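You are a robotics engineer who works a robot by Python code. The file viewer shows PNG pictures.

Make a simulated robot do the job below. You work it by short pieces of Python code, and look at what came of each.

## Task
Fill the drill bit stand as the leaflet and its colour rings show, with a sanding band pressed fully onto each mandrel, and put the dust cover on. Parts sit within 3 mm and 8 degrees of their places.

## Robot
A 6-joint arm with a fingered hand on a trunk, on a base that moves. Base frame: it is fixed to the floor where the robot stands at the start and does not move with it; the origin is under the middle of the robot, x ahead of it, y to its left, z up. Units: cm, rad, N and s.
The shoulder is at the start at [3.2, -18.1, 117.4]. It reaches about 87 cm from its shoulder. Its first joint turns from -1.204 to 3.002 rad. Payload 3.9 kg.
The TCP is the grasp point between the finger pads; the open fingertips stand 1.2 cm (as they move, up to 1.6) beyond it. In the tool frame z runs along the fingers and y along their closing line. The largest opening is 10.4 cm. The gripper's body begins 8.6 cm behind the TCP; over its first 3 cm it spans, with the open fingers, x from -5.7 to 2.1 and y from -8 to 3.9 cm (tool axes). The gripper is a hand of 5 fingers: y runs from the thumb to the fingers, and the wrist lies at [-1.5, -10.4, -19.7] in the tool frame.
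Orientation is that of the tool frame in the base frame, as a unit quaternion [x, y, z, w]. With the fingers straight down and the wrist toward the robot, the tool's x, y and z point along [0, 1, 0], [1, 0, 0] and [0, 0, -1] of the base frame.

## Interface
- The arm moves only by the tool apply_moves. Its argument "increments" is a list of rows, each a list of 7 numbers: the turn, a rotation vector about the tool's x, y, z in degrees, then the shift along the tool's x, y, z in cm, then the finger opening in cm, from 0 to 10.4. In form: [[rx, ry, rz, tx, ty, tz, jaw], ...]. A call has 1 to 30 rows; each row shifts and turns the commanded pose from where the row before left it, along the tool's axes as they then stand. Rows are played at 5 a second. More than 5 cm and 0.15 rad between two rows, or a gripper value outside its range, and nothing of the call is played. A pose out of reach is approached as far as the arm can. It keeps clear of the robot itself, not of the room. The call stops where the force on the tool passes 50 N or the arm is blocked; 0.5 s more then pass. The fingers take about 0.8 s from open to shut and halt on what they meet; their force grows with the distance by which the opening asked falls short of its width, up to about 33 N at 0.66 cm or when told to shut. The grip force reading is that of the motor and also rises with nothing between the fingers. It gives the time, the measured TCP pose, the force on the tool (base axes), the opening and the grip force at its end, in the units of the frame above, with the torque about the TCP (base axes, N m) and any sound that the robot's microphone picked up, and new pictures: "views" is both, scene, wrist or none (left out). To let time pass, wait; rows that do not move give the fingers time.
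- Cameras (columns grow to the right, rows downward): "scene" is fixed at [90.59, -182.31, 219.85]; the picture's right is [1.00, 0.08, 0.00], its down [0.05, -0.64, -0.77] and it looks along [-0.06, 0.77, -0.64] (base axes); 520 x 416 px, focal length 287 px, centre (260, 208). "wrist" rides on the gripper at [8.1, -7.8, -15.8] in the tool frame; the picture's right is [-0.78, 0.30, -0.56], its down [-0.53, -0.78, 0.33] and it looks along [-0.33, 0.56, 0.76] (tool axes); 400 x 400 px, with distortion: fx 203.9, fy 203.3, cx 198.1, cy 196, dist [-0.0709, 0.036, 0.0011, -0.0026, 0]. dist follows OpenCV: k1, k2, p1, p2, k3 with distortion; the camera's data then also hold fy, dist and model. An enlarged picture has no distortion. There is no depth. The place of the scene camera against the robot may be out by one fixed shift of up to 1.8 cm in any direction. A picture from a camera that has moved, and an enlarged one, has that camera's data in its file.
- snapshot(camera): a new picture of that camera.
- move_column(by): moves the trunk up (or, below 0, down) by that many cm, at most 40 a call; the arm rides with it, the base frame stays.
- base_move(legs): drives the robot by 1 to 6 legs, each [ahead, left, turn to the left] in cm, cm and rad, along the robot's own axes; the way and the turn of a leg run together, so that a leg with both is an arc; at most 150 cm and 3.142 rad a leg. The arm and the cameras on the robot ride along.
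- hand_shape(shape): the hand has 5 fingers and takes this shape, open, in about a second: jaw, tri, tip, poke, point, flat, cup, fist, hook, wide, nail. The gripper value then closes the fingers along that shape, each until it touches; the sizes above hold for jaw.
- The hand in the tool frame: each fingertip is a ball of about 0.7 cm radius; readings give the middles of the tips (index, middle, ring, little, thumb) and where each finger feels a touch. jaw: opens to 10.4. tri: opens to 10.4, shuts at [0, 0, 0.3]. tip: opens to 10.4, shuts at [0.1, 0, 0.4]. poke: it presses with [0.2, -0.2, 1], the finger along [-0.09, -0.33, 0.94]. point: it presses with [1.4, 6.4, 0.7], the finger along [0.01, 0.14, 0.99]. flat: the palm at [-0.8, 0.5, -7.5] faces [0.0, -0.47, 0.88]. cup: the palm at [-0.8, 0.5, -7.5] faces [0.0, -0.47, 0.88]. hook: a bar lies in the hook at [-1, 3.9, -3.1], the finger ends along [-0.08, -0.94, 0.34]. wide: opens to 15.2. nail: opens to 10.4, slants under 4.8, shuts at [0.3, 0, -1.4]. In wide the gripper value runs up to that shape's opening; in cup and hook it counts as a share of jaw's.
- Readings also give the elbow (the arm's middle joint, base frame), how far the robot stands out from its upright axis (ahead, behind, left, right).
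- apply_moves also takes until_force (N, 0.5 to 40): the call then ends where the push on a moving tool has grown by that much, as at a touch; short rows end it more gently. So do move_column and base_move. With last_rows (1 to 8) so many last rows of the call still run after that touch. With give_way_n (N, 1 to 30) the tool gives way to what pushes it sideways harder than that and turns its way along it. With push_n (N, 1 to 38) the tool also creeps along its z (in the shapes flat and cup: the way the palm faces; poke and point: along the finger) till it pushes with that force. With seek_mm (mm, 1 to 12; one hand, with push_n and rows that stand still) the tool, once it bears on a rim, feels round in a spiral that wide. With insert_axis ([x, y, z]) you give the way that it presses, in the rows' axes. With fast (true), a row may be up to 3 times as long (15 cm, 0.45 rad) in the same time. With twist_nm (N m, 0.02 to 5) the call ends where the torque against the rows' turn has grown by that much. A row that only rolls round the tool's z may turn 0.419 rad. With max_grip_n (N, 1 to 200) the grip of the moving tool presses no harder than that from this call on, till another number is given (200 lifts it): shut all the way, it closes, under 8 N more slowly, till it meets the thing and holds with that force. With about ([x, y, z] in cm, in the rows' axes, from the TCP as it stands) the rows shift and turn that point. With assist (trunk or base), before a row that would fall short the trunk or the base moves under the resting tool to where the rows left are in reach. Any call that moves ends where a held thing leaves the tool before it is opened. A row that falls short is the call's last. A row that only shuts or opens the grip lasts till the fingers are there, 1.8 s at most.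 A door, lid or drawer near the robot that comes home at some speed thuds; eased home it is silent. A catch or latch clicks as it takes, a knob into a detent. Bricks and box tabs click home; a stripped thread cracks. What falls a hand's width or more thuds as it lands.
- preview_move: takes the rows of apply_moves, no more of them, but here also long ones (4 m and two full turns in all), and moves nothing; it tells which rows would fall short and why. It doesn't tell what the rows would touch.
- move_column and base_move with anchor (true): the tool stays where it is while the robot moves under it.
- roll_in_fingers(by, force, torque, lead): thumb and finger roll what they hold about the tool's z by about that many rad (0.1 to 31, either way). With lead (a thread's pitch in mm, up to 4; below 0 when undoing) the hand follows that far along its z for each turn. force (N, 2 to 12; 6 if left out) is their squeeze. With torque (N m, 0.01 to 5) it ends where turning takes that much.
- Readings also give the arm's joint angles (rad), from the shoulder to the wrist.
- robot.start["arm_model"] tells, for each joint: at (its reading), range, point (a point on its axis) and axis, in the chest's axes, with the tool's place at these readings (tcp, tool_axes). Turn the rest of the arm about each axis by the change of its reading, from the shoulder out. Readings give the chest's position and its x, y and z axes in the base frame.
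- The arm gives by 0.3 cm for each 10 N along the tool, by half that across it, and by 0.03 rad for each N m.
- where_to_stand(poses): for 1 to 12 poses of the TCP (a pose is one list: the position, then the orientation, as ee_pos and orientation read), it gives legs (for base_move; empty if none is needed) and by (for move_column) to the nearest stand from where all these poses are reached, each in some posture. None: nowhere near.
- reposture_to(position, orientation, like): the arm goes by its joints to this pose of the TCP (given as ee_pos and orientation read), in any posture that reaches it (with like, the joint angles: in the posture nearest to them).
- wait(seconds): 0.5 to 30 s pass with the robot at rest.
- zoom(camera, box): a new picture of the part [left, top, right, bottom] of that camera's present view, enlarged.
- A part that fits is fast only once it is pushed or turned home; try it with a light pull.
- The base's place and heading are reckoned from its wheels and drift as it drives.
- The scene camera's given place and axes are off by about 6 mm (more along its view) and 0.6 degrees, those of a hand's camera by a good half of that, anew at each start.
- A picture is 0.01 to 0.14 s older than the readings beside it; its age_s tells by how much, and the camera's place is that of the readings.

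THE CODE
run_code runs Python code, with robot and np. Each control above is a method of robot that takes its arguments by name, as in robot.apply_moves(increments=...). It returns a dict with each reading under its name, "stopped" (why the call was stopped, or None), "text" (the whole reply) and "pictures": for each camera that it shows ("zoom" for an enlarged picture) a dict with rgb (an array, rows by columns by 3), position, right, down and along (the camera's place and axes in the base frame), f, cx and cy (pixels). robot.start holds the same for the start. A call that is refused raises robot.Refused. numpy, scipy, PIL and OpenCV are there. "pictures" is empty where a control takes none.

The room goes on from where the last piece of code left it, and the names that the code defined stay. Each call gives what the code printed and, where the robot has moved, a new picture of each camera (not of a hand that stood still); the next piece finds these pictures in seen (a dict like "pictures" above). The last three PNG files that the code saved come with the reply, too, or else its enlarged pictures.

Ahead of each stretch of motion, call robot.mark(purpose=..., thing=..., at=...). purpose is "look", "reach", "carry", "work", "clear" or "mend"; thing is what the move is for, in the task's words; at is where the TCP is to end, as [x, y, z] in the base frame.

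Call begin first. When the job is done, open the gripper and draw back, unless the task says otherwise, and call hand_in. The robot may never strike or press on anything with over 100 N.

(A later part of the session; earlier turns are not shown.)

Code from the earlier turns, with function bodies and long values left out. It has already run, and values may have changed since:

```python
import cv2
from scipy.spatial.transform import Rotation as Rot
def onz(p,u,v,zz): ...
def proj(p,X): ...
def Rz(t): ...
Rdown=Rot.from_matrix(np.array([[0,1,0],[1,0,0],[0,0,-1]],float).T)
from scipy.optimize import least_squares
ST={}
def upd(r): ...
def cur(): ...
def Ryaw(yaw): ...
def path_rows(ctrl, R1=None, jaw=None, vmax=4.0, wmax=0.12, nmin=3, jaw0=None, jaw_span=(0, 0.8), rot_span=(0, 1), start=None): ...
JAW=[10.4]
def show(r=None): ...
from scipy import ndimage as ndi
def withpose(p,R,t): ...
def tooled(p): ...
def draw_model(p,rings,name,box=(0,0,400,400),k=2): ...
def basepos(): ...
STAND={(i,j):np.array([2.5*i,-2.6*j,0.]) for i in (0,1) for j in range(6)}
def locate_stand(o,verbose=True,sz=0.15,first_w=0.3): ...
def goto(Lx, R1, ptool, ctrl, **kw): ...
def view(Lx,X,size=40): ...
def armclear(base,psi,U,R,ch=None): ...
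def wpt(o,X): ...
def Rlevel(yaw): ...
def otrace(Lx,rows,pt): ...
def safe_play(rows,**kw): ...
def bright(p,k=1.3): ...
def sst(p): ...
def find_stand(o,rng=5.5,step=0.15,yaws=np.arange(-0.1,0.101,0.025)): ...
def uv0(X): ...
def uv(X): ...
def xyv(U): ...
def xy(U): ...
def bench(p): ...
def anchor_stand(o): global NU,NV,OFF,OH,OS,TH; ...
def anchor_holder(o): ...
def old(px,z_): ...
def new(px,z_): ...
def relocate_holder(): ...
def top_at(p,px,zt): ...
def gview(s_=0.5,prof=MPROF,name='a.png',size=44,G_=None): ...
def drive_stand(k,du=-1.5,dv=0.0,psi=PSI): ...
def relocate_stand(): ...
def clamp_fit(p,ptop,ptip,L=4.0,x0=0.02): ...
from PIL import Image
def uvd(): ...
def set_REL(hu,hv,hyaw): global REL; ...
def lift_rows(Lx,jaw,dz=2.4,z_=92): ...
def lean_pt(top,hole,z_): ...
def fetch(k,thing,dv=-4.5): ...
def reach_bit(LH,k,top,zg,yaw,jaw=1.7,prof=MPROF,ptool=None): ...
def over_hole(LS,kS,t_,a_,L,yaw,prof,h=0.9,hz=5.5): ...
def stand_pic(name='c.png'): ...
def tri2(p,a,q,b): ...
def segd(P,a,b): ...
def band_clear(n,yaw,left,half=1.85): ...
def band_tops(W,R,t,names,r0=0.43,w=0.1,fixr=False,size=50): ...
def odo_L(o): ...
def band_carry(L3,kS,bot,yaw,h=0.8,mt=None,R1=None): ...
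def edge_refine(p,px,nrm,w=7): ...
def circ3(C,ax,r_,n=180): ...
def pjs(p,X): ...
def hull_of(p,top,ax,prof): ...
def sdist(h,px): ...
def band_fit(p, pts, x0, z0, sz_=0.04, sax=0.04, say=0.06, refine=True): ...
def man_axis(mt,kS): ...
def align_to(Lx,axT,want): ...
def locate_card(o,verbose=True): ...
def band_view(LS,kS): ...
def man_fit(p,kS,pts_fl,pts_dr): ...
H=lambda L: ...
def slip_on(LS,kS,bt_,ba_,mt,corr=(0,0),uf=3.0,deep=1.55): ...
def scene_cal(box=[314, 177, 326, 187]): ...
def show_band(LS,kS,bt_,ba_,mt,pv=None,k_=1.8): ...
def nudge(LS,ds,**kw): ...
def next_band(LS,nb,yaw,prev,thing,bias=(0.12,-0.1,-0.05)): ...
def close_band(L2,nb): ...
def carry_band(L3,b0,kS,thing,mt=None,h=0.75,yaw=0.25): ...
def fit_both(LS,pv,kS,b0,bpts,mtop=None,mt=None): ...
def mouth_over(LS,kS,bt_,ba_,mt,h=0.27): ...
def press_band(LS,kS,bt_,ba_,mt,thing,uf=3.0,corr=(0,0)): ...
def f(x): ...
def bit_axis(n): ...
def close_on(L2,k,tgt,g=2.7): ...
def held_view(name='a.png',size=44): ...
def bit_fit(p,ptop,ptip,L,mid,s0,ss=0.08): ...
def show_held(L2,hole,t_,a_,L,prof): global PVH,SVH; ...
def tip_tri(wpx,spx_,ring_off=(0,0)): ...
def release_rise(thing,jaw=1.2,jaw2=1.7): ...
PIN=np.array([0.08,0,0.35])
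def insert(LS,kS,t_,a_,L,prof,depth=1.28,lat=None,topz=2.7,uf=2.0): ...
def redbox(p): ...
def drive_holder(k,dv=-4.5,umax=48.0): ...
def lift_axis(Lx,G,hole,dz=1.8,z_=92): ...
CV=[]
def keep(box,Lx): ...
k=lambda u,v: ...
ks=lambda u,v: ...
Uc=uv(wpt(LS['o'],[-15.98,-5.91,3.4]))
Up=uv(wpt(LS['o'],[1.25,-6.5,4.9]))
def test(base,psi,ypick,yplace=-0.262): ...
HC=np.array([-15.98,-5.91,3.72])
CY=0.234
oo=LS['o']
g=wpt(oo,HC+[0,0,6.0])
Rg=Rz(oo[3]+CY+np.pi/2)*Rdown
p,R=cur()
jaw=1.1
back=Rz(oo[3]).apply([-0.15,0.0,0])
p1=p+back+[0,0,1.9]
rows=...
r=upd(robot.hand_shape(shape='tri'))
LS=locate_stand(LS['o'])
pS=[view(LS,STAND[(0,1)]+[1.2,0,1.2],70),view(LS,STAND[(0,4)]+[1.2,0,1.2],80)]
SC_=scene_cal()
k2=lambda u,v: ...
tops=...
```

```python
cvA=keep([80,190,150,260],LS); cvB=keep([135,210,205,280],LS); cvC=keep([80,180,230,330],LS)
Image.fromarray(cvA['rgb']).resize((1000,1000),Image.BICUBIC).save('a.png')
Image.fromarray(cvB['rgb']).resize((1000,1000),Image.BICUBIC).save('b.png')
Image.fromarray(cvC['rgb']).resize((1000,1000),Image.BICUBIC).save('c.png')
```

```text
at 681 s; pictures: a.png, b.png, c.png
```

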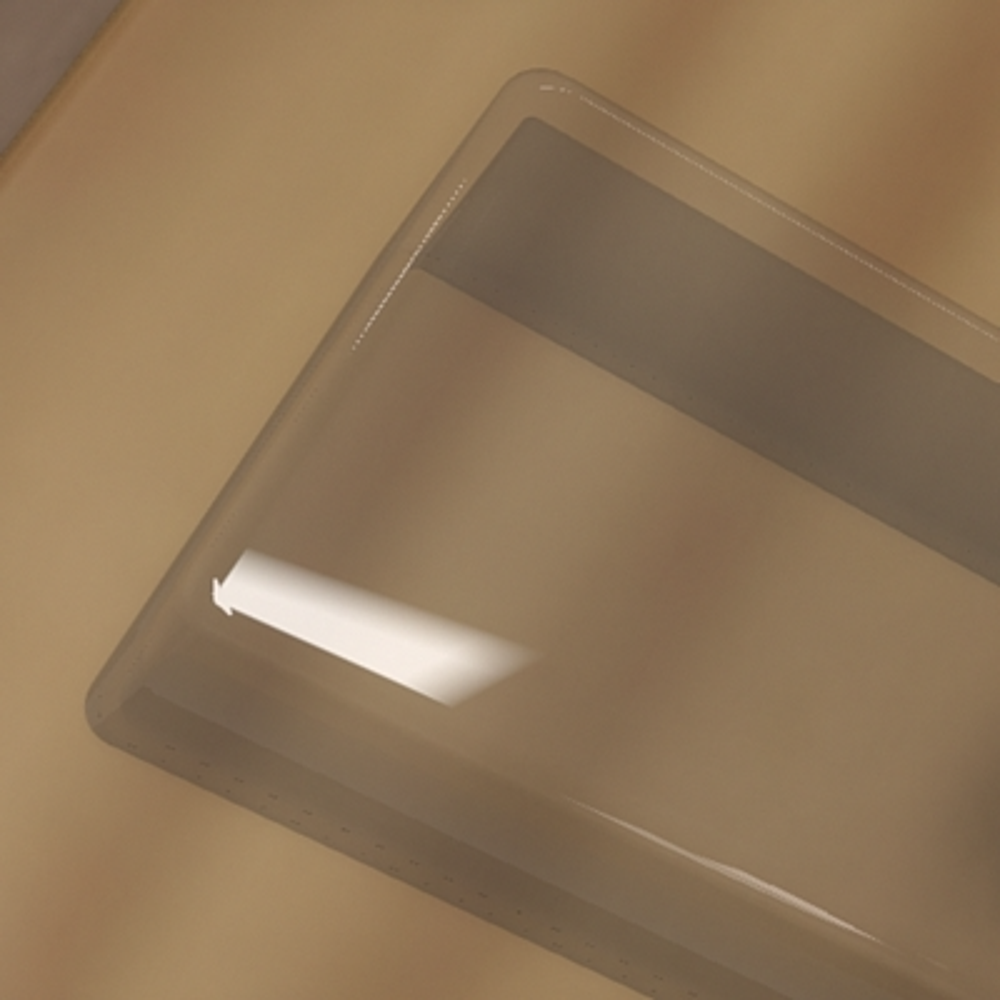

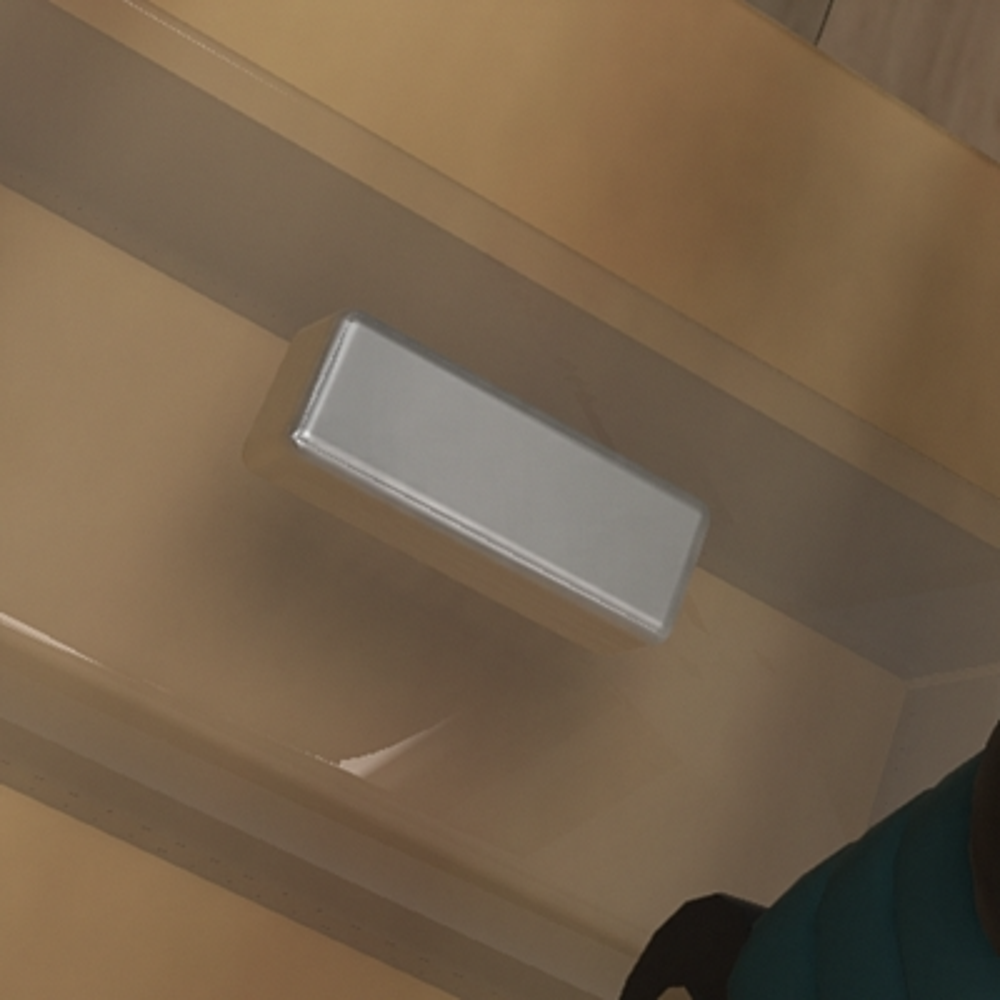

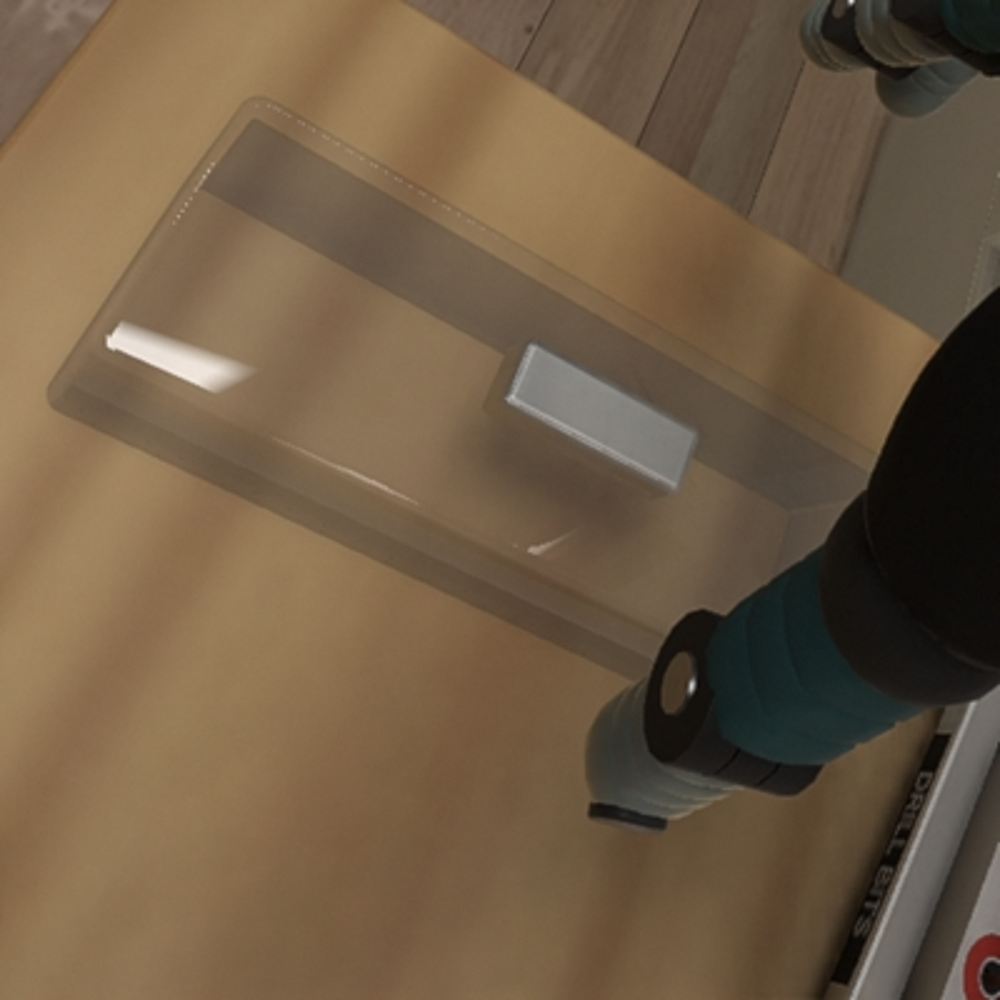

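```python
def cpt(x,loc): return np.array([x[0],x[1],0])+Rz(x[2]).apply(loc)
def cov_loc(x,n):
    a,b,zt,zb,zh,ha,hb=x[3:10]
    sx={'F':1,'N':-1}[n[1]]; sy={'L':1,'R':-1}[n[2]]
    return {'t':[sx*a,sy*b,zt],'b':[sx*a,sy*b,zb],'h':[sx*ha,sy*hb,zh],'o':[sx*(a+x[10]),sy*(b+x[10]),zb]}[n[0]]
OBP=[(CV[1],'tFL',(493,180)),(CV[1],'tFR',(832,622)),(CV[1],'bFL',(385,364)),(CV[3],'tFL',(316,104)),(CV[3],'tFR',(651,388)),(CV[3],'bFL',(356,242)),(CV[3],'bFR',(637,468)),
(CV[4],'tFL',(245,142)),(CV[4],'tFR',(619,459)),(CV[4],'bFL',(304,307)),(CV[4],'bFR',(611,558)),(cvA,'tNL',(531,114)),(cvA,'bNR',(143,686)),(cvB,'bFL',(906,680)),
(cvB,'hNL',(349,316)),(cvB,'hNR',(297,438)),(cvB,'hFR',(664,635)),(cvB,'hFL',(707,513)),(CV[2],'hNL',(173,583)),(CV[2],'hNR',(286,722)),(CV[2],'hFR',(850,383)),(CV[2],'hFL',(748,255))]
OBL=[(CV[1],'bFL','bFR',(682,747)),(CV[1],'tFL','tNL',(0,429)),(CV[1],'bFL','bNL',(0,565)),(CV[3],'tFL','tNL',(0,297)),(CV[3],'bFL','bNL',(0,480)),(cvA,'tFL','tNL',(1000,386)),(cvA,'bFL','bNL',(418,268)),(cvA,'bFL','bNL',(1000,583)),(cvB,'tFL','tNL',(65,0)),(cvB,'bFL','bNL',(0,183)),(cvB,'bFL','bNL',(290,342)),(cvA,'oNR','oFR',(130,754)),(cvA,'oNR','oFR',(660,1000)),(cvB,'oNR','oFR',(0,787)),(cvB,'oNR','oFR',(460,1000))]
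def ldist(A,B,q): d=(B-A)/np.linalg.norm(B-A); return d[0]*(q-A)[1]-d[1]*(q-A)[0]
def fcov(x):
    r=[]
    for p,n,q in OBP: r+=list(proj(p,cpt(x,cov_loc(x,n)))-k(*q))
    for p,n1,n2,q in OBL: r.append(ldist(proj(p,cpt(x,cov_loc(x,n1))),proj(p,cpt(x,cov_loc(x,n2))),np.array(k(*q))))
    return np.array(r)
sol=least_squares(fcov,[-16,-5.9,0.234,8.05,2.42,2.0,-2.5,3.7,1.9,0.55,0.25],loss='soft_l1'); XC=sol.x
print(np.round(XC,3).tolist()); print(np.round(sol.fun,1).tolist())
```

```text
[-16.011, -5.923, 0.241, 8.045, 2.408, 2.201, -2.263, 3.781, 1.872, 0.569, 0.37]
[1.5, -0.2, -0.2, -1.6, 0.6, -1.1, -0.9, 0.5, -0.2, 0.4, 0.3, -0.2, -0.2, 2.6, -1.1, 0.3, 0.1, 0.7, -0.4, -0.4, -0.5, 1.5, 0.6, 0.0, -6.6, 7.2, 2.1, 1.3, 0.1, 0.1, -0.7, -0.5, -2.1, -1.4, -2.5, -0.3, -1.4, -2.3, 0.4, -0.9, 0.4, -1.0, 0.9, -0.5, 0.7, -0.0, 1.2, 0.4, 1.8, -0.6, -0.5, 1.1, 3.3, -0.1, -0.0, -0.3, -1.1, 1.2, 0.3]
at 681 s; pictures: none, as the robot has not moved
```

```python
def zfit(p,loc,q):
    s_=least_squares(lambda z:proj(p,cpt(XC,[loc[0],loc[1],z[0]]))-k(*q),[2.5]); return round(s_.x[0],2),np.round(s_.fun,1)
print(zfit(cvB,(-1.96,-0.66),(245,460)),zfit(cvB,(-1.96,0.66),(292,338)),zfit(cvB,(1.96,-0.66),(608,656)))
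HC=np.array([XC[0],XC[1],XC[7]]); CY=XC[2]
tgt=np.array([HC[0],HC[1],3.80]); pt=np.array([0,-0.05,0.0])
R1=Rlevel(CY+np.pi/2)
robot.mark(purpose='reach',thing='dust cover',at=[float(x) for x in wpt(LS['o'],tgt)])
rows=goto(LS,R1,pt,[tgt+[0,0,3],tgt],jaw=2.6,vmax=1.5,jaw_span=(0,0.7),rot_span=(0,0.6))
print(np.round(otrace(LS,rows,pt),2).tolist(),[round(r_[6],1) for r_ in rows])
r=safe_play(rows,until_force=3); print(ST['fingertips'])
LS=locate_stand(LS['o'])
hv=view(LS,HC,70)
def cover_lines(x,T=None):
    f=(lambda n:cpt(x,cov_loc(x,n))) if T is None else (lambda n:T[0]@np.array(cov_loc(x,n))+T[1])
    Ls=[[f(c+n) for n in ('FL','FR','NR','NL','FL')] for c in 'tbh']
    return Ls
draw_model(bright(hv,1.2),cover_lines(XC),'a.png')
```

```text
(np.float64(2.98), array([-0.4, -0.8])) (np.float64(2.58), array([-1.5, -3. ])) (np.float64(2.8), array([0.2, 1. ]))
[[-16.06, -5.89, 9.23], [-16.04, -5.9, 8.15], [-16.03, -5.91, 6.84], [-16.02, -5.92, 5.53], [-16.01, -5.92, 4.45], [-16.01, -5.92, 3.8]] [8.5, 6.7, 4.8, 3.0, 2.6, 2.6]
t 685.1 uv [ 92.99 -52.39  86.48] rot [-0.01  0.01  1.55] F [-1.0, -0.3, -0.2] open 2.62 grip 0.1 stopped None tips [0.92, 1.92, 0.39] [-0.04, -2.1, 0.24]
{"joints allow a turn about the tool's z of": [2.618, -0.873]}
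[[0.92, 1.92, 0.39], [-0.94, 1.99, 0.31], [-2.51, -0.71, -5.52], [-3.58, -0.79, -6.17], [-0.04, -2.1, 0.24]]
stand 9 rings, max px 0.37 dz,tilt [0.0769, 0.0013, 0.0004] tool [-16.01  -6.12   3.79] [-0.0064, 0.0039, 1.8097]
at 685 s; pictures: scene, wrist, a.png
```

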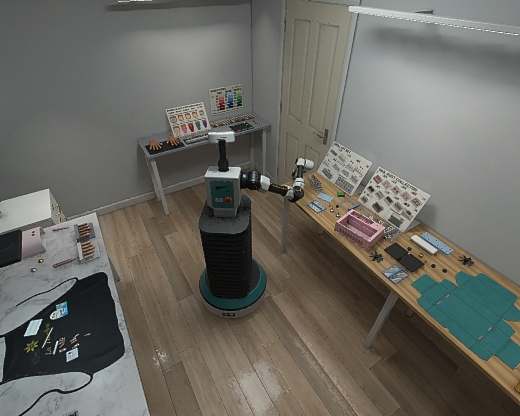

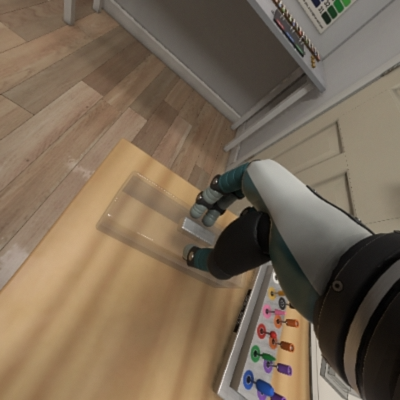

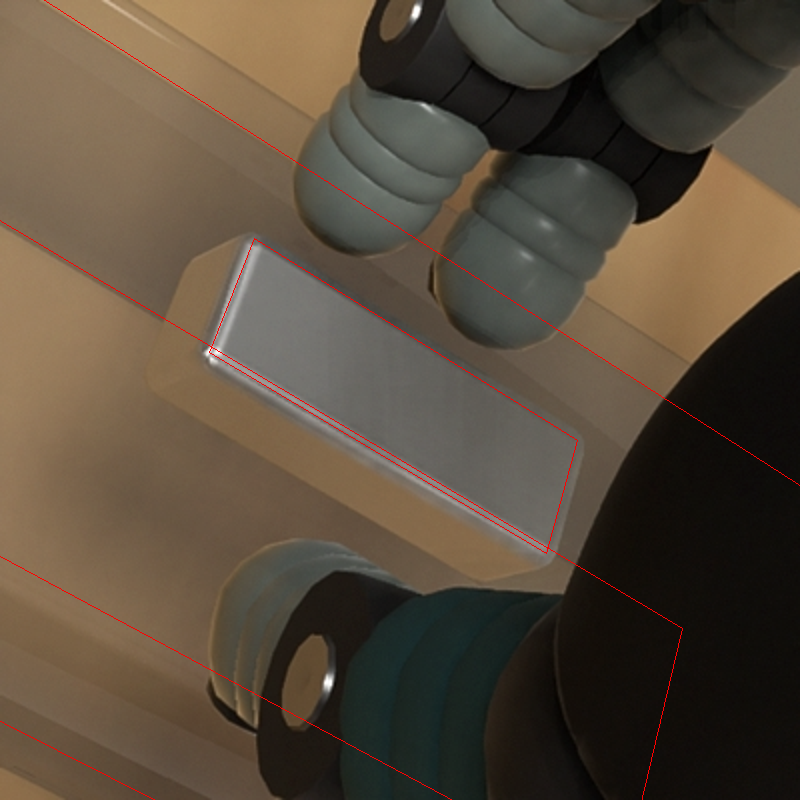

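```python
cvD=keep([90,160,180,250],LS); cvE=keep([150,210,260,320],LS); LS_E=LS
Image.fromarray(cvD['rgb']).resize((1000,1000),Image.BICUBIC).save('a.png')
Image.fromarray(cvE['rgb']).resize((1000,1000),Image.BICUBIC).save('b.png')
draw_model(cvD,cover_lines(XC),'c.png')
print(zfit(hv,(-1.96,-0.66),(147*1.25,385*1.25)),zfit(hv,(-1.96,0.66),(190*1.25,258*1.25)),zfit(hv,(1.96,-0.66),(488*1.25,581*1.25)))
```

```text
(np.float64(2.85), array([-1.2, -2.9])) (np.float64(2.71), array([-0.8, -1.6])) (np.float64(2.83), array([0. , 0.1]))
at 685 s; pictures: a.png, b.png, c.png
```

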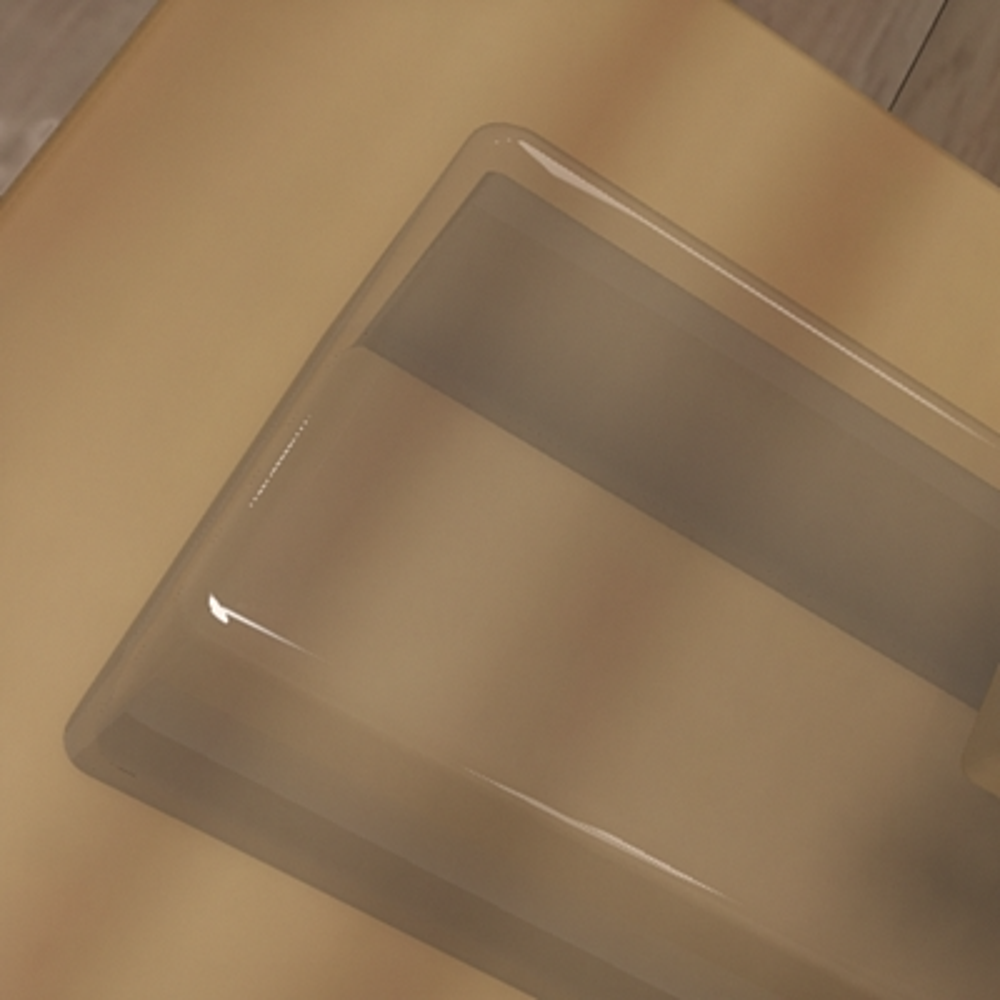

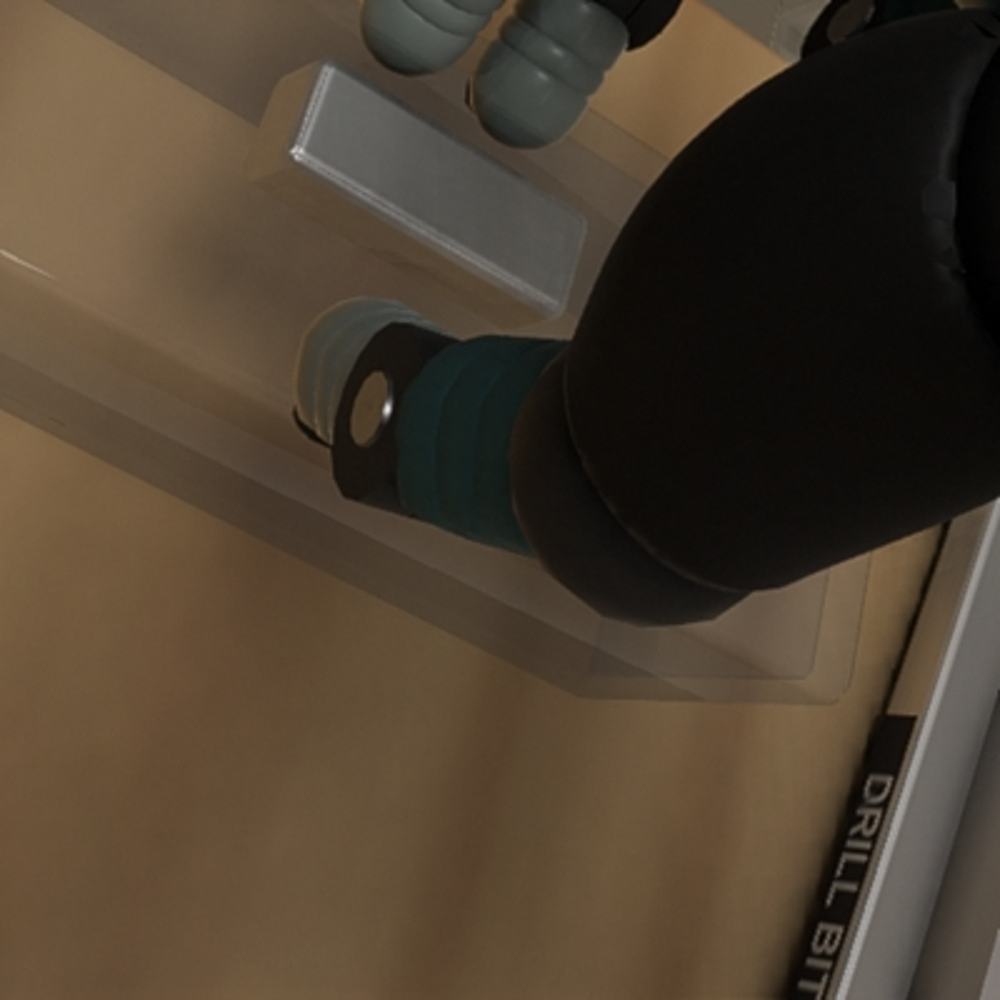

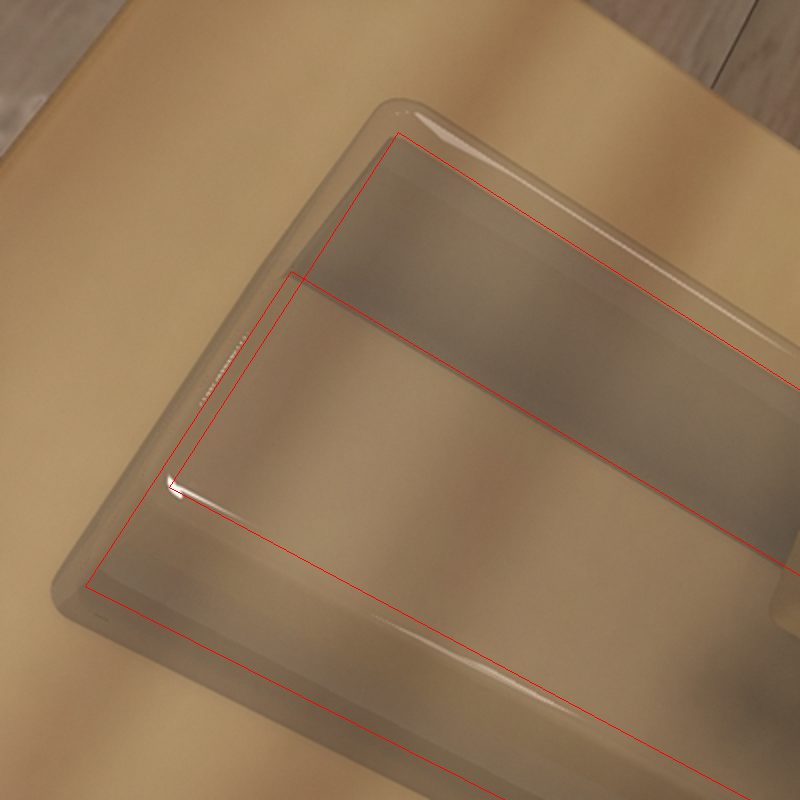

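```python
hT=LS['Rt'].T@(HC-LS['tt']); print('handle in tool',hT)
d=np.array([hT[0],hT[1]+0.03,0.12])
rows=[[0,0,0,*map(float,d),2.0],[0,0,0,0,0,0,0.0]]
r=safe_play(rows,max_grip_n=7); print(ST['fingertips'])
LS=locate_stand(LS['o'])
hv=view(LS,HC,70); draw_model(bright(hv,1.2),cover_lines(XC),'a.png')
```

```text
handle in tool [-0.04  0.19  0.  ]
t 686.3 uv [ 93.12 -52.1   86.43] rot [-0.    0.01  1.55] F [-0.5, 0.2, 2.5] open 1.19 grip 7.0 stopped None tips [0.87, 1.06, 0.33] [-0.01, -1.52, 0.33]
{'touch': [[0.67, 0.97, 0.76], [-0.78, 0.59, 0.45], None, None, [0.13, -0.93, 0.39]], "joints allow a turn about the tool's z of": [2.618, -0.873]}
[[0.87, 1.06, 0.33], [-0.79, 1.14, 0.44], [-2.5, -0.71, -5.53], [-3.58, -0.79, -6.17], [-0.01, -1.52, 0.33]]
stand 8 rings, max px 0.41 dz,tilt [0.0648, -0.0008, 0.0003] tool [-16.03  -5.79   3.73] [-0.0057, 0.0043, 1.8083]
at 686 s; pictures: scene, wrist, a.png
```

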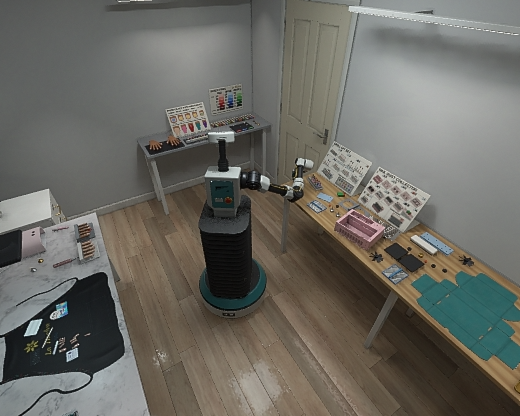

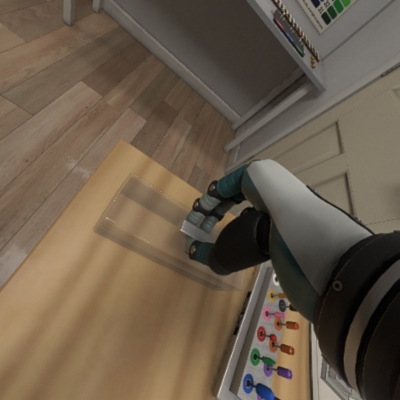

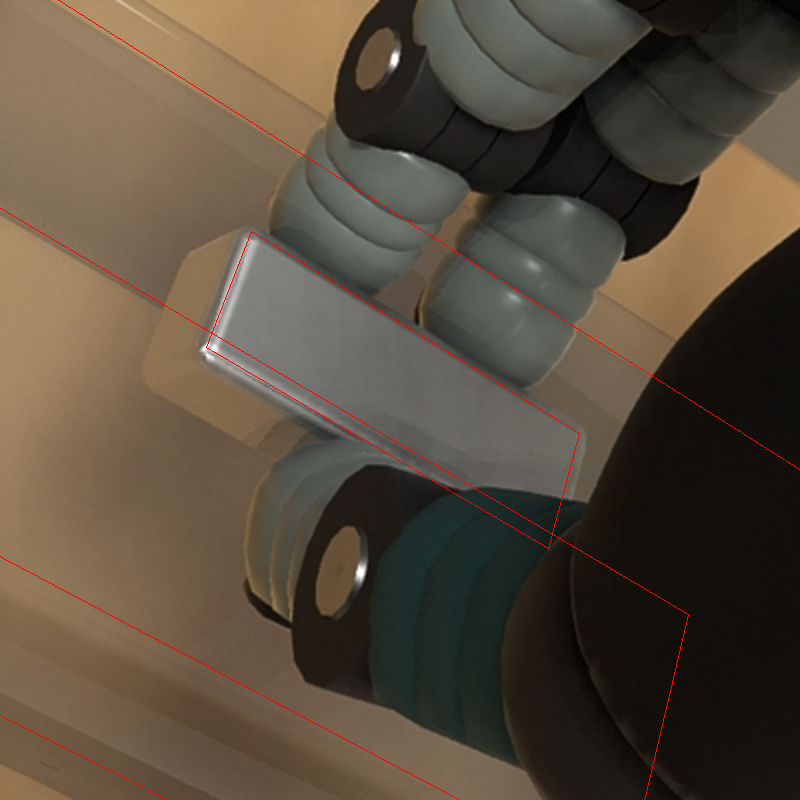

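```python
def tz(box): return tooled(robot.zoom(camera='wrist',box=box)['pictures']['zoom'])
BX1=[85,165,175,255]; BX2=[150,200,260,310]
ref1,ref2=tz(BX1),tz(BX2)
TC=(LS['Rt'].T@Rz(XC[2]).as_matrix(),LS['Rt'].T@(np.array([XC[0],XC[1],0])-LS['tt'])); print(TC)
robot.mark(purpose='carry',thing='dust cover',at=[float(x) for x in wpt(LS['o'],[1.25,-6.5,4.8])])
r=safe_play([[0,0,0,*map(float,LS['Rt'].T@np.array([0,0,dz])),0.0] for dz in (0.4,0.7,0.9)]); print(ST['fingertips'])
n1,n2=tz(BX1),tz(BX2)
draw_model(n1,cover_lines(XC,TC),'a.png'); draw_model(bright(n2,1.3),cover_lines(XC,TC),'b.png'); draw_model(ref1,cover_lines(XC,TC),'c.png')
```

```text
(array([[-1.  ,  0.  , -0.  ],
       [ 0.  ,  1.  , -0.01],
       [ 0.  , -0.01, -1.  ]]), array([ 0.01, -0.11,  3.73]))
t 687.6 uv [ 92.98 -52.25  88.22] rot [-0.01  0.01  1.55] F [0.7, -0.3, -0.9] open 1.04 grip 7.2 stopped None tips [0.8, 1.17, 0.47] [0.11, -1.39, 0.31]
{'touch': [[0.91, 0.61, 0.48], [-0.88, 0.6, 0.33], None, None, [0.0, -0.8, 0.31]], "joints allow a turn about the tool's z of": [2.443, -0.698]}
[[0.8, 1.17, 0.47], [-0.94, 1.09, 0.38], [-2.6, -0.6, -6.49], [-3.76, -0.57, -6.96], [0.11, -1.39, 0.31]]
at 688 s; pictures: scene, wrist, a.png, b.png, c.png
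```

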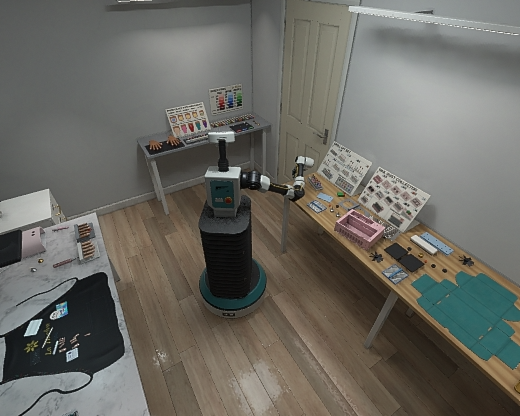

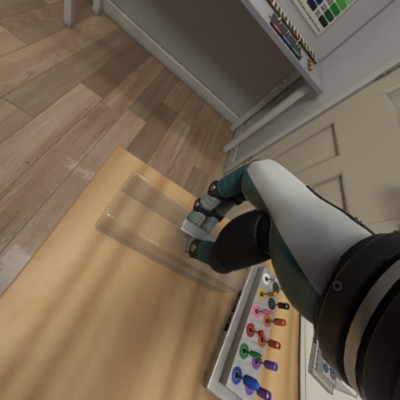

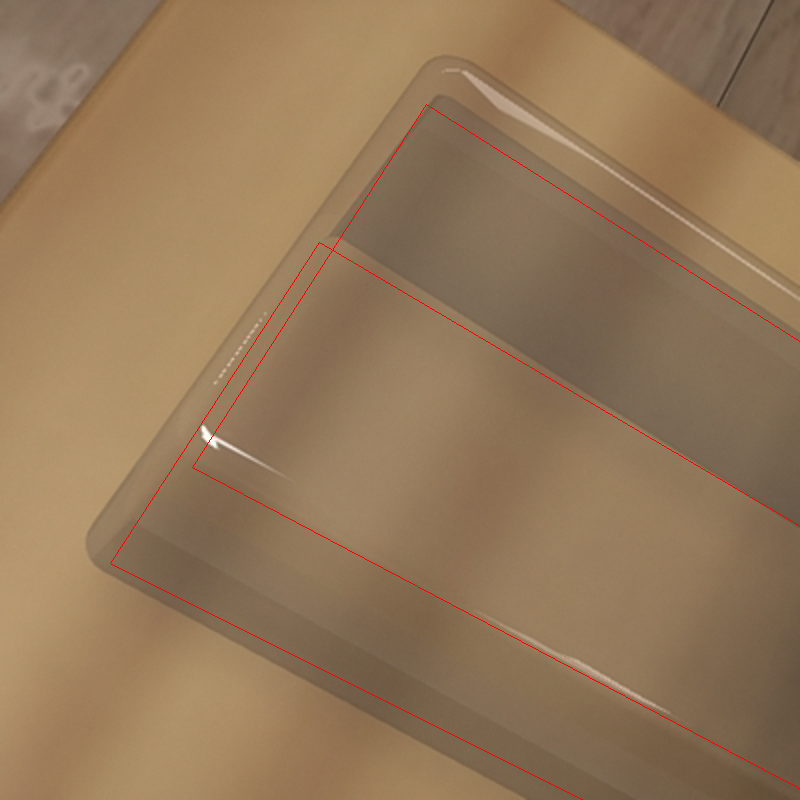

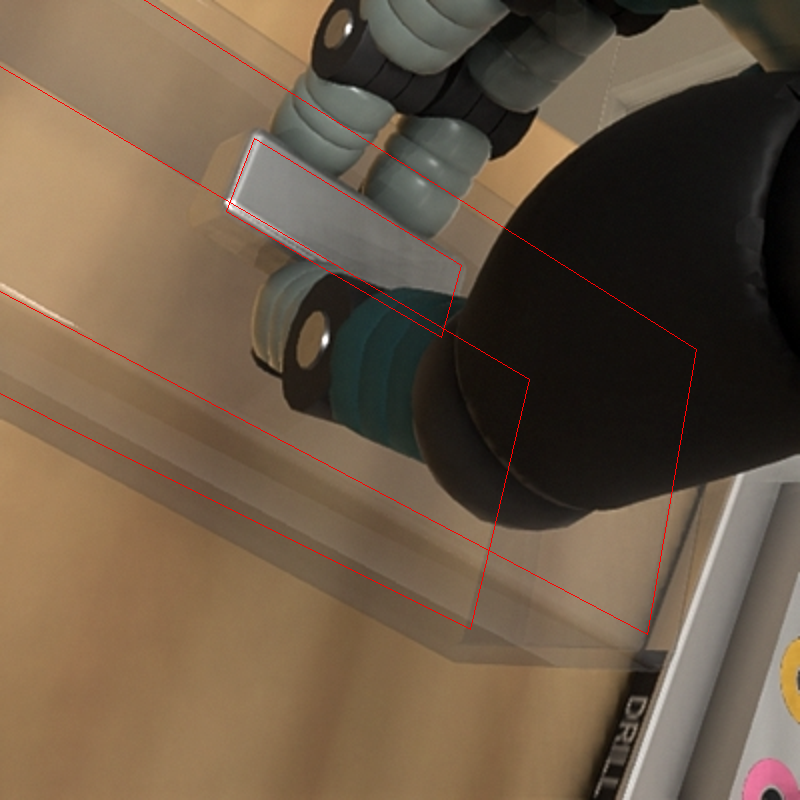

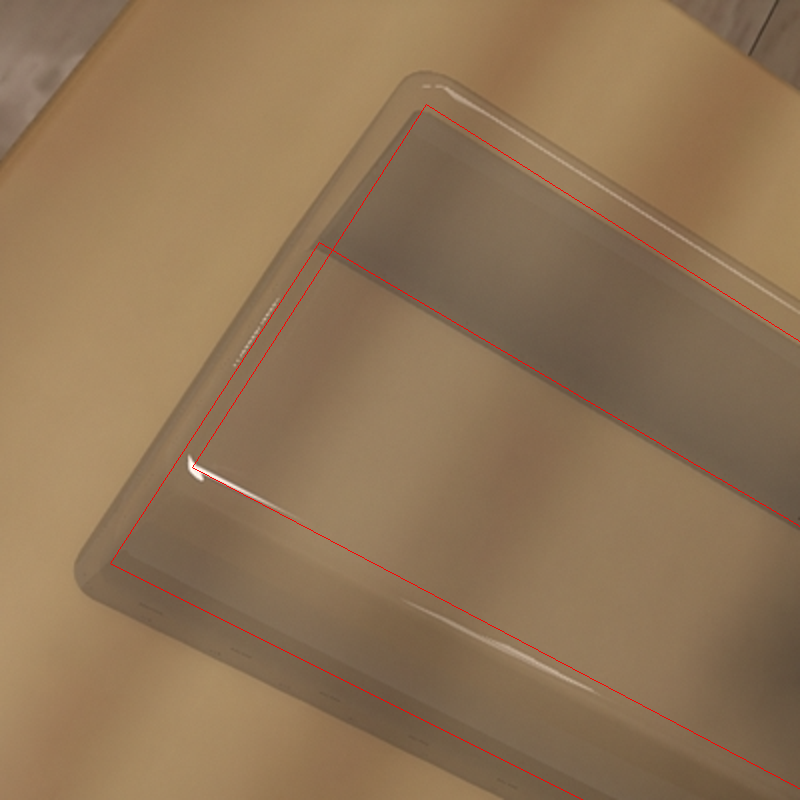

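```python
def cedges(m):
    a,b,zt,zb,w,zh,ha,hb=m; c=0.45
    E={}
    # name: (P0,P1,direction towards the darker side)
    E['tL']=([-a+c,b,zt],[a-c,b,zt],[0,0,-1]); E['bL']=([-a+c,b,zb],[a-c,b,zb],[0,0,1])
    E['tF']=([a,-b+c,zt],[a,b-c,zt],[0,0,-1]); E['bF']=([a,-b+c,zb],[a,b-c,zb],[0,0,1])
    E['oR']=([-a+c,-b-w,zb],[a-c,-b-w,zb],[0,0,1]); E['oN']=([-a-w,-b+c,zb],[-a-w,b-c,zb],[1,0,0])
    E['vNL']=([-a,b,zb+c],[-a,b,zt-c],[1,0,0]); E['vFR']=([a,-b,zb+c],[a,-b,zt-c],[0,1,0])
    return {n:tuple(np.array(v,float) for v in e) for n,e in E.items()}
def find_edges(p,T,m,names,rng=8,n=24,sig=1.0,minc=1.0,half=5):
    if '_g' not in p: p['_g']=cv2.GaussianBlur(p['rgb'].astype(np.float32)@np.array([0.5,0.4,0.1],np.float32),(0,0),sig)
    G=p['_g']; Hh,Ww=G.shape; out=[]
    for nme in names:
        P0,P1,dk=cedges(m)[nme]; W=lambda X:T[0]@X+T[1]
        for s_ in np.linspace(0,1,n):
            X=P0+(P1-P0)*s_; q=proj(p,W(X)); tg=proj(p,W(X+0.01*(P1-P0)))-q; tg/=np.linalg.norm(tg); nn=np.array([-tg[1],tg[0]])
            if nn@(proj(p,W(X+0.1*dk))-q)<0: nn=-nn
            if not(rng+half+2<q[0]<Ww-rng-half-2 and rng+half+2<q[1]<Hh-rng-half-2): continue
            os_=np.arange(-rng-1,rng+1.01,0.25); ts=np.arange(-half,half+0.1,1.0)
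            pts=q+os_[:,None,None]*nn+ts[None,:,None]*tg
            pr=ndi.map_coordinates(G,[pts[...,1],pts[...,0]],order=1).mean(1)
            if pr.min()<45 or pr.max()>215: continue
            g=(pr[:-8]-pr[8:])/2; i=int(np.argmax(g))
            if g[i]<minc or i in (0,len(g)-1): continue
            di=0.5*(g[i-1]-g[i+1])/(g[i-1]-2*g[i]+g[i+1]-1e-9)
            out.append((nme,s_,q+(os_[4+i]+0.25*di)*nn,nn,g[i]))
    return out
M0=np.array([8.045,2.408,2.2,-2.263,0.37,3.781,1.872,0.569])
Tst=(Rz(XC[2]).as_matrix(),np.array([XC[0],XC[1],0]))
ref1s,ref2s=withpose(ref1,LS['R'],LS['t']),withpose(ref2,LS['R'],LS['t'])
VW=[(0,CV[1],['tL','bL','tF','bF','vFR']),(0,CV[2],['tL','bL']),(1,CV[3],['tL','bL','tF','bF','vFR','oR']),(2,CV[4],['tL','bL','tF','bF','vFR','oR']),(3,cvA,['tL','bL','oR','vNL']),(3,cvB,['tL','oR']),(4,cvD,['tL','bL','oR','vNL','oN']),(4,cvE,['oR','vFR']),(5,ref1s,['tL','bL','oR','vNL','oN']),(5,ref2s,['oR','vFR'])]
FE=[find_edges(p,Tst,M0,nms,rng=6) for _,p,nms in VW]
def fall(x):
    m=np.r_[x[3:8],M0[5:]]; E=cedges(m); r=[]
    for (ci,p,_),fe in zip(VW,FE):
        dx=x[8+6*ci:14+6*ci]; R_=Rot.from_rotvec(dx[3:]).as_matrix()
        for nme,s_,q,nn,g in fe:
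            X=cpt(x,E[nme][0]+(E[nme][1]-E[nme][0])*s_); X=R_@(X-[1.25,-6.5,0])+[1.25,-6.5,0]+dx[:3]
            r.append((proj(p,X)-q)@nn/0.7)
    d=x[8:].reshape(-1,6); return np.r_[r,(d[:,:2]/0.02).ravel(),d[:,2]/0.06,(d[:,3:]/0.002).ravel()]
sol=least_squares(fall,np.r_[XC[:3],M0[:5],np.zeros(36)],loss='soft_l1'); print(np.round(sol.x[:8],3).tolist()); print(np.round(sol.x[8:].reshape(-1,6),3).tolist())
i=0
for (ci,p,_),fe in zip(VW,FE):
    rr=sol.fun[i:i+len(fe)]*0.7; i+=len(fe); print(ci,{n_:(sum(f_[0]==n_ for f_ in fe),round(float(np.median([x for x,f_ in zip(rr,fe) if f_[0]==n_])),1)) for n_ in set(f_[0] for f_ in fe)})
```

```text
[-16.01, -5.899, 0.242, 8.089, 2.442, 2.091, -2.457, 0.316]
[[0.007, -0.027, 0.021, 0.002, -0.001, -0.0], [-0.001, 0.025, -0.045, -0.002, -0.0, -0.001], [-0.005, 0.021, -0.035, -0.003, -0.001, -0.002], [-0.001, -0.008, -0.041, 0.002, 0.002, -0.0], [0.001, -0.002, 0.046, 0.0, -0.001, 0.002], [-0.0, -0.004, 0.06, -0.0, -0.001, 0.003]]
0 {'bL': (5, -0.0), 'tF': (24, -0.0), 'tL': (6, -0.1), 'bF': (24, -0.1), 'vFR': (24, 0.1)}
0 {'tL': (8, -0.0), 'bL': (12, -0.1)}
1 {'oR': (10, 0.6), 'bL': (6, -0.0), 'tF': (24, 0.2), 'tL': (4, -0.5), 'bF': (23, -0.1), 'vFR': (24, -0.4)}
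2 {'oR': (8, 0.8), 'bL': (4, -0.0), 'tF': (24, 0.1), 'tL': (3, -0.5), 'bF': (23, -0.1), 'vFR': (24, -0.3)}
3 {'tL': (6, -0.1), 'oR': (7, -0.0), 'bL': (9, -0.2), 'vNL': (24, -0.1)}
3 {'tL': (15, -0.1), 'oR': (6, 0.1)}
4 {'oR': (6, -0.0), 'bL': (12, 0.1), 'oN': (24, -0.2), 'vNL': (24, 0.2), 'tL': (8, 0.1)}
4 {'oR': (14, 0.1), 'vFR': (23, 0.0)}
5 {'oR': (7, -0.0), 'bL': (11, 0.1), 'oN': (24, -0.2), 'vNL': (24, 0.2), 'tL': (7, 0.2)}
5 {'oR': (14, 0.1), 'vFR': (21, 0.0)}
at 688 s; pictures: none, as the robot has not moved
```

```python
M1=np.array([8.095,2.445,2.091,-2.457,0.312,3.74,1.872,0.569]); XC1=np.r_[sol.x[:3],M1[0],M1[1],M1[2],M1[3],M1[5],M1[6],M1[7],M1[4]]
def perturb(T,x): 
    c=T[0]@np.array([0,0,3.3])+T[1]; R_=Rot.from_rotvec(x[3:6]).as_matrix(); return (R_@T[0],R_@(T[1]-c)+c+x[:3])
def hold_pics(): return [(tz([85,160,175,250]),['tL','bL','oR','vNL','oN']),(tz([120,215,210,305]),['oR']),(tz([175,245,245,315]),['oR','vFR']),(tz([140,170,210,240]),['tL','bL'])]
def hold_fit(T0,PV,rngs=(14,6,3),sp=0.1,verbose=True):
    T=T0; x=np.zeros(6); E=cedges(M1)
    for rg in rngs:
        FE=[find_edges(p,T,M1,nms,rng=rg,n=40) for p,nms in PV]
        def f(x):
            T_=perturb(T0,x); r=[]
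            for (p,_),fe in zip(PV,FE):
                r+=[(proj(p,T_[0]@(E[n_][0]+(E[n_][1]-E[n_][0])*s_)+T_[1])-q)@nn/0.7 for n_,s_,q,nn,g in fe]
            return np.r_[r,x[:3]/sp,x[3:]/0.05]
        s_=least_squares(f,x,loss='cauchy' if rg<10 else 'soft_l1'); x=s_.x; T=perturb(T0,x)
    if verbose:
        i=0
        for fe in FE:
            rr=s_.fun[i:i+len(fe)]*0.7; i+=len(fe); print({n_:(sum(f_[0]==n_ for f_ in fe),round(float(np.median([x_ for x_,f_ in zip(rr,fe) if f_[0]==n_])),1)) for n_ in set(f_[0] for f_ in fe)})
        print('change',np.round(x,3).tolist(),'sd',np.round(np.sqrt(np.diag(np.linalg.inv(s_.jac.T@s_.jac))),3).tolist())
    return T
PV=hold_pics(); TC1=hold_fit(TC,PV)
draw_model(PV[0][0],cover_lines(XC1,TC1),'a.png'); draw_model(bright(PV[2][0],1.3),cover_lines(XC1,TC1),'b.png'); draw_model(bright(n2,1.3),cover_lines(XC1,TC1),'c.png')
```

```text
{'oR': (10, -0.0), 'bL': (18, -0.1), 'oN': (40, -0.1), 'vNL': (40, 0.2), 'tL': (12, 0.1)}
{'oR': (32, 0.2)}
{'oR': (14, 0.2), 'vFR': (36, -0.1)}
{'tL': (17, 0.0), 'bL': (14, 0.0)}
change [-0.006, 0.054, -0.017, 0.007, -0.002, 0.032] sd [0.007, 0.006, 0.011, 0.001, 0.001, 0.001]
at 688 s; pictures: a.png, b.png, c.png
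```

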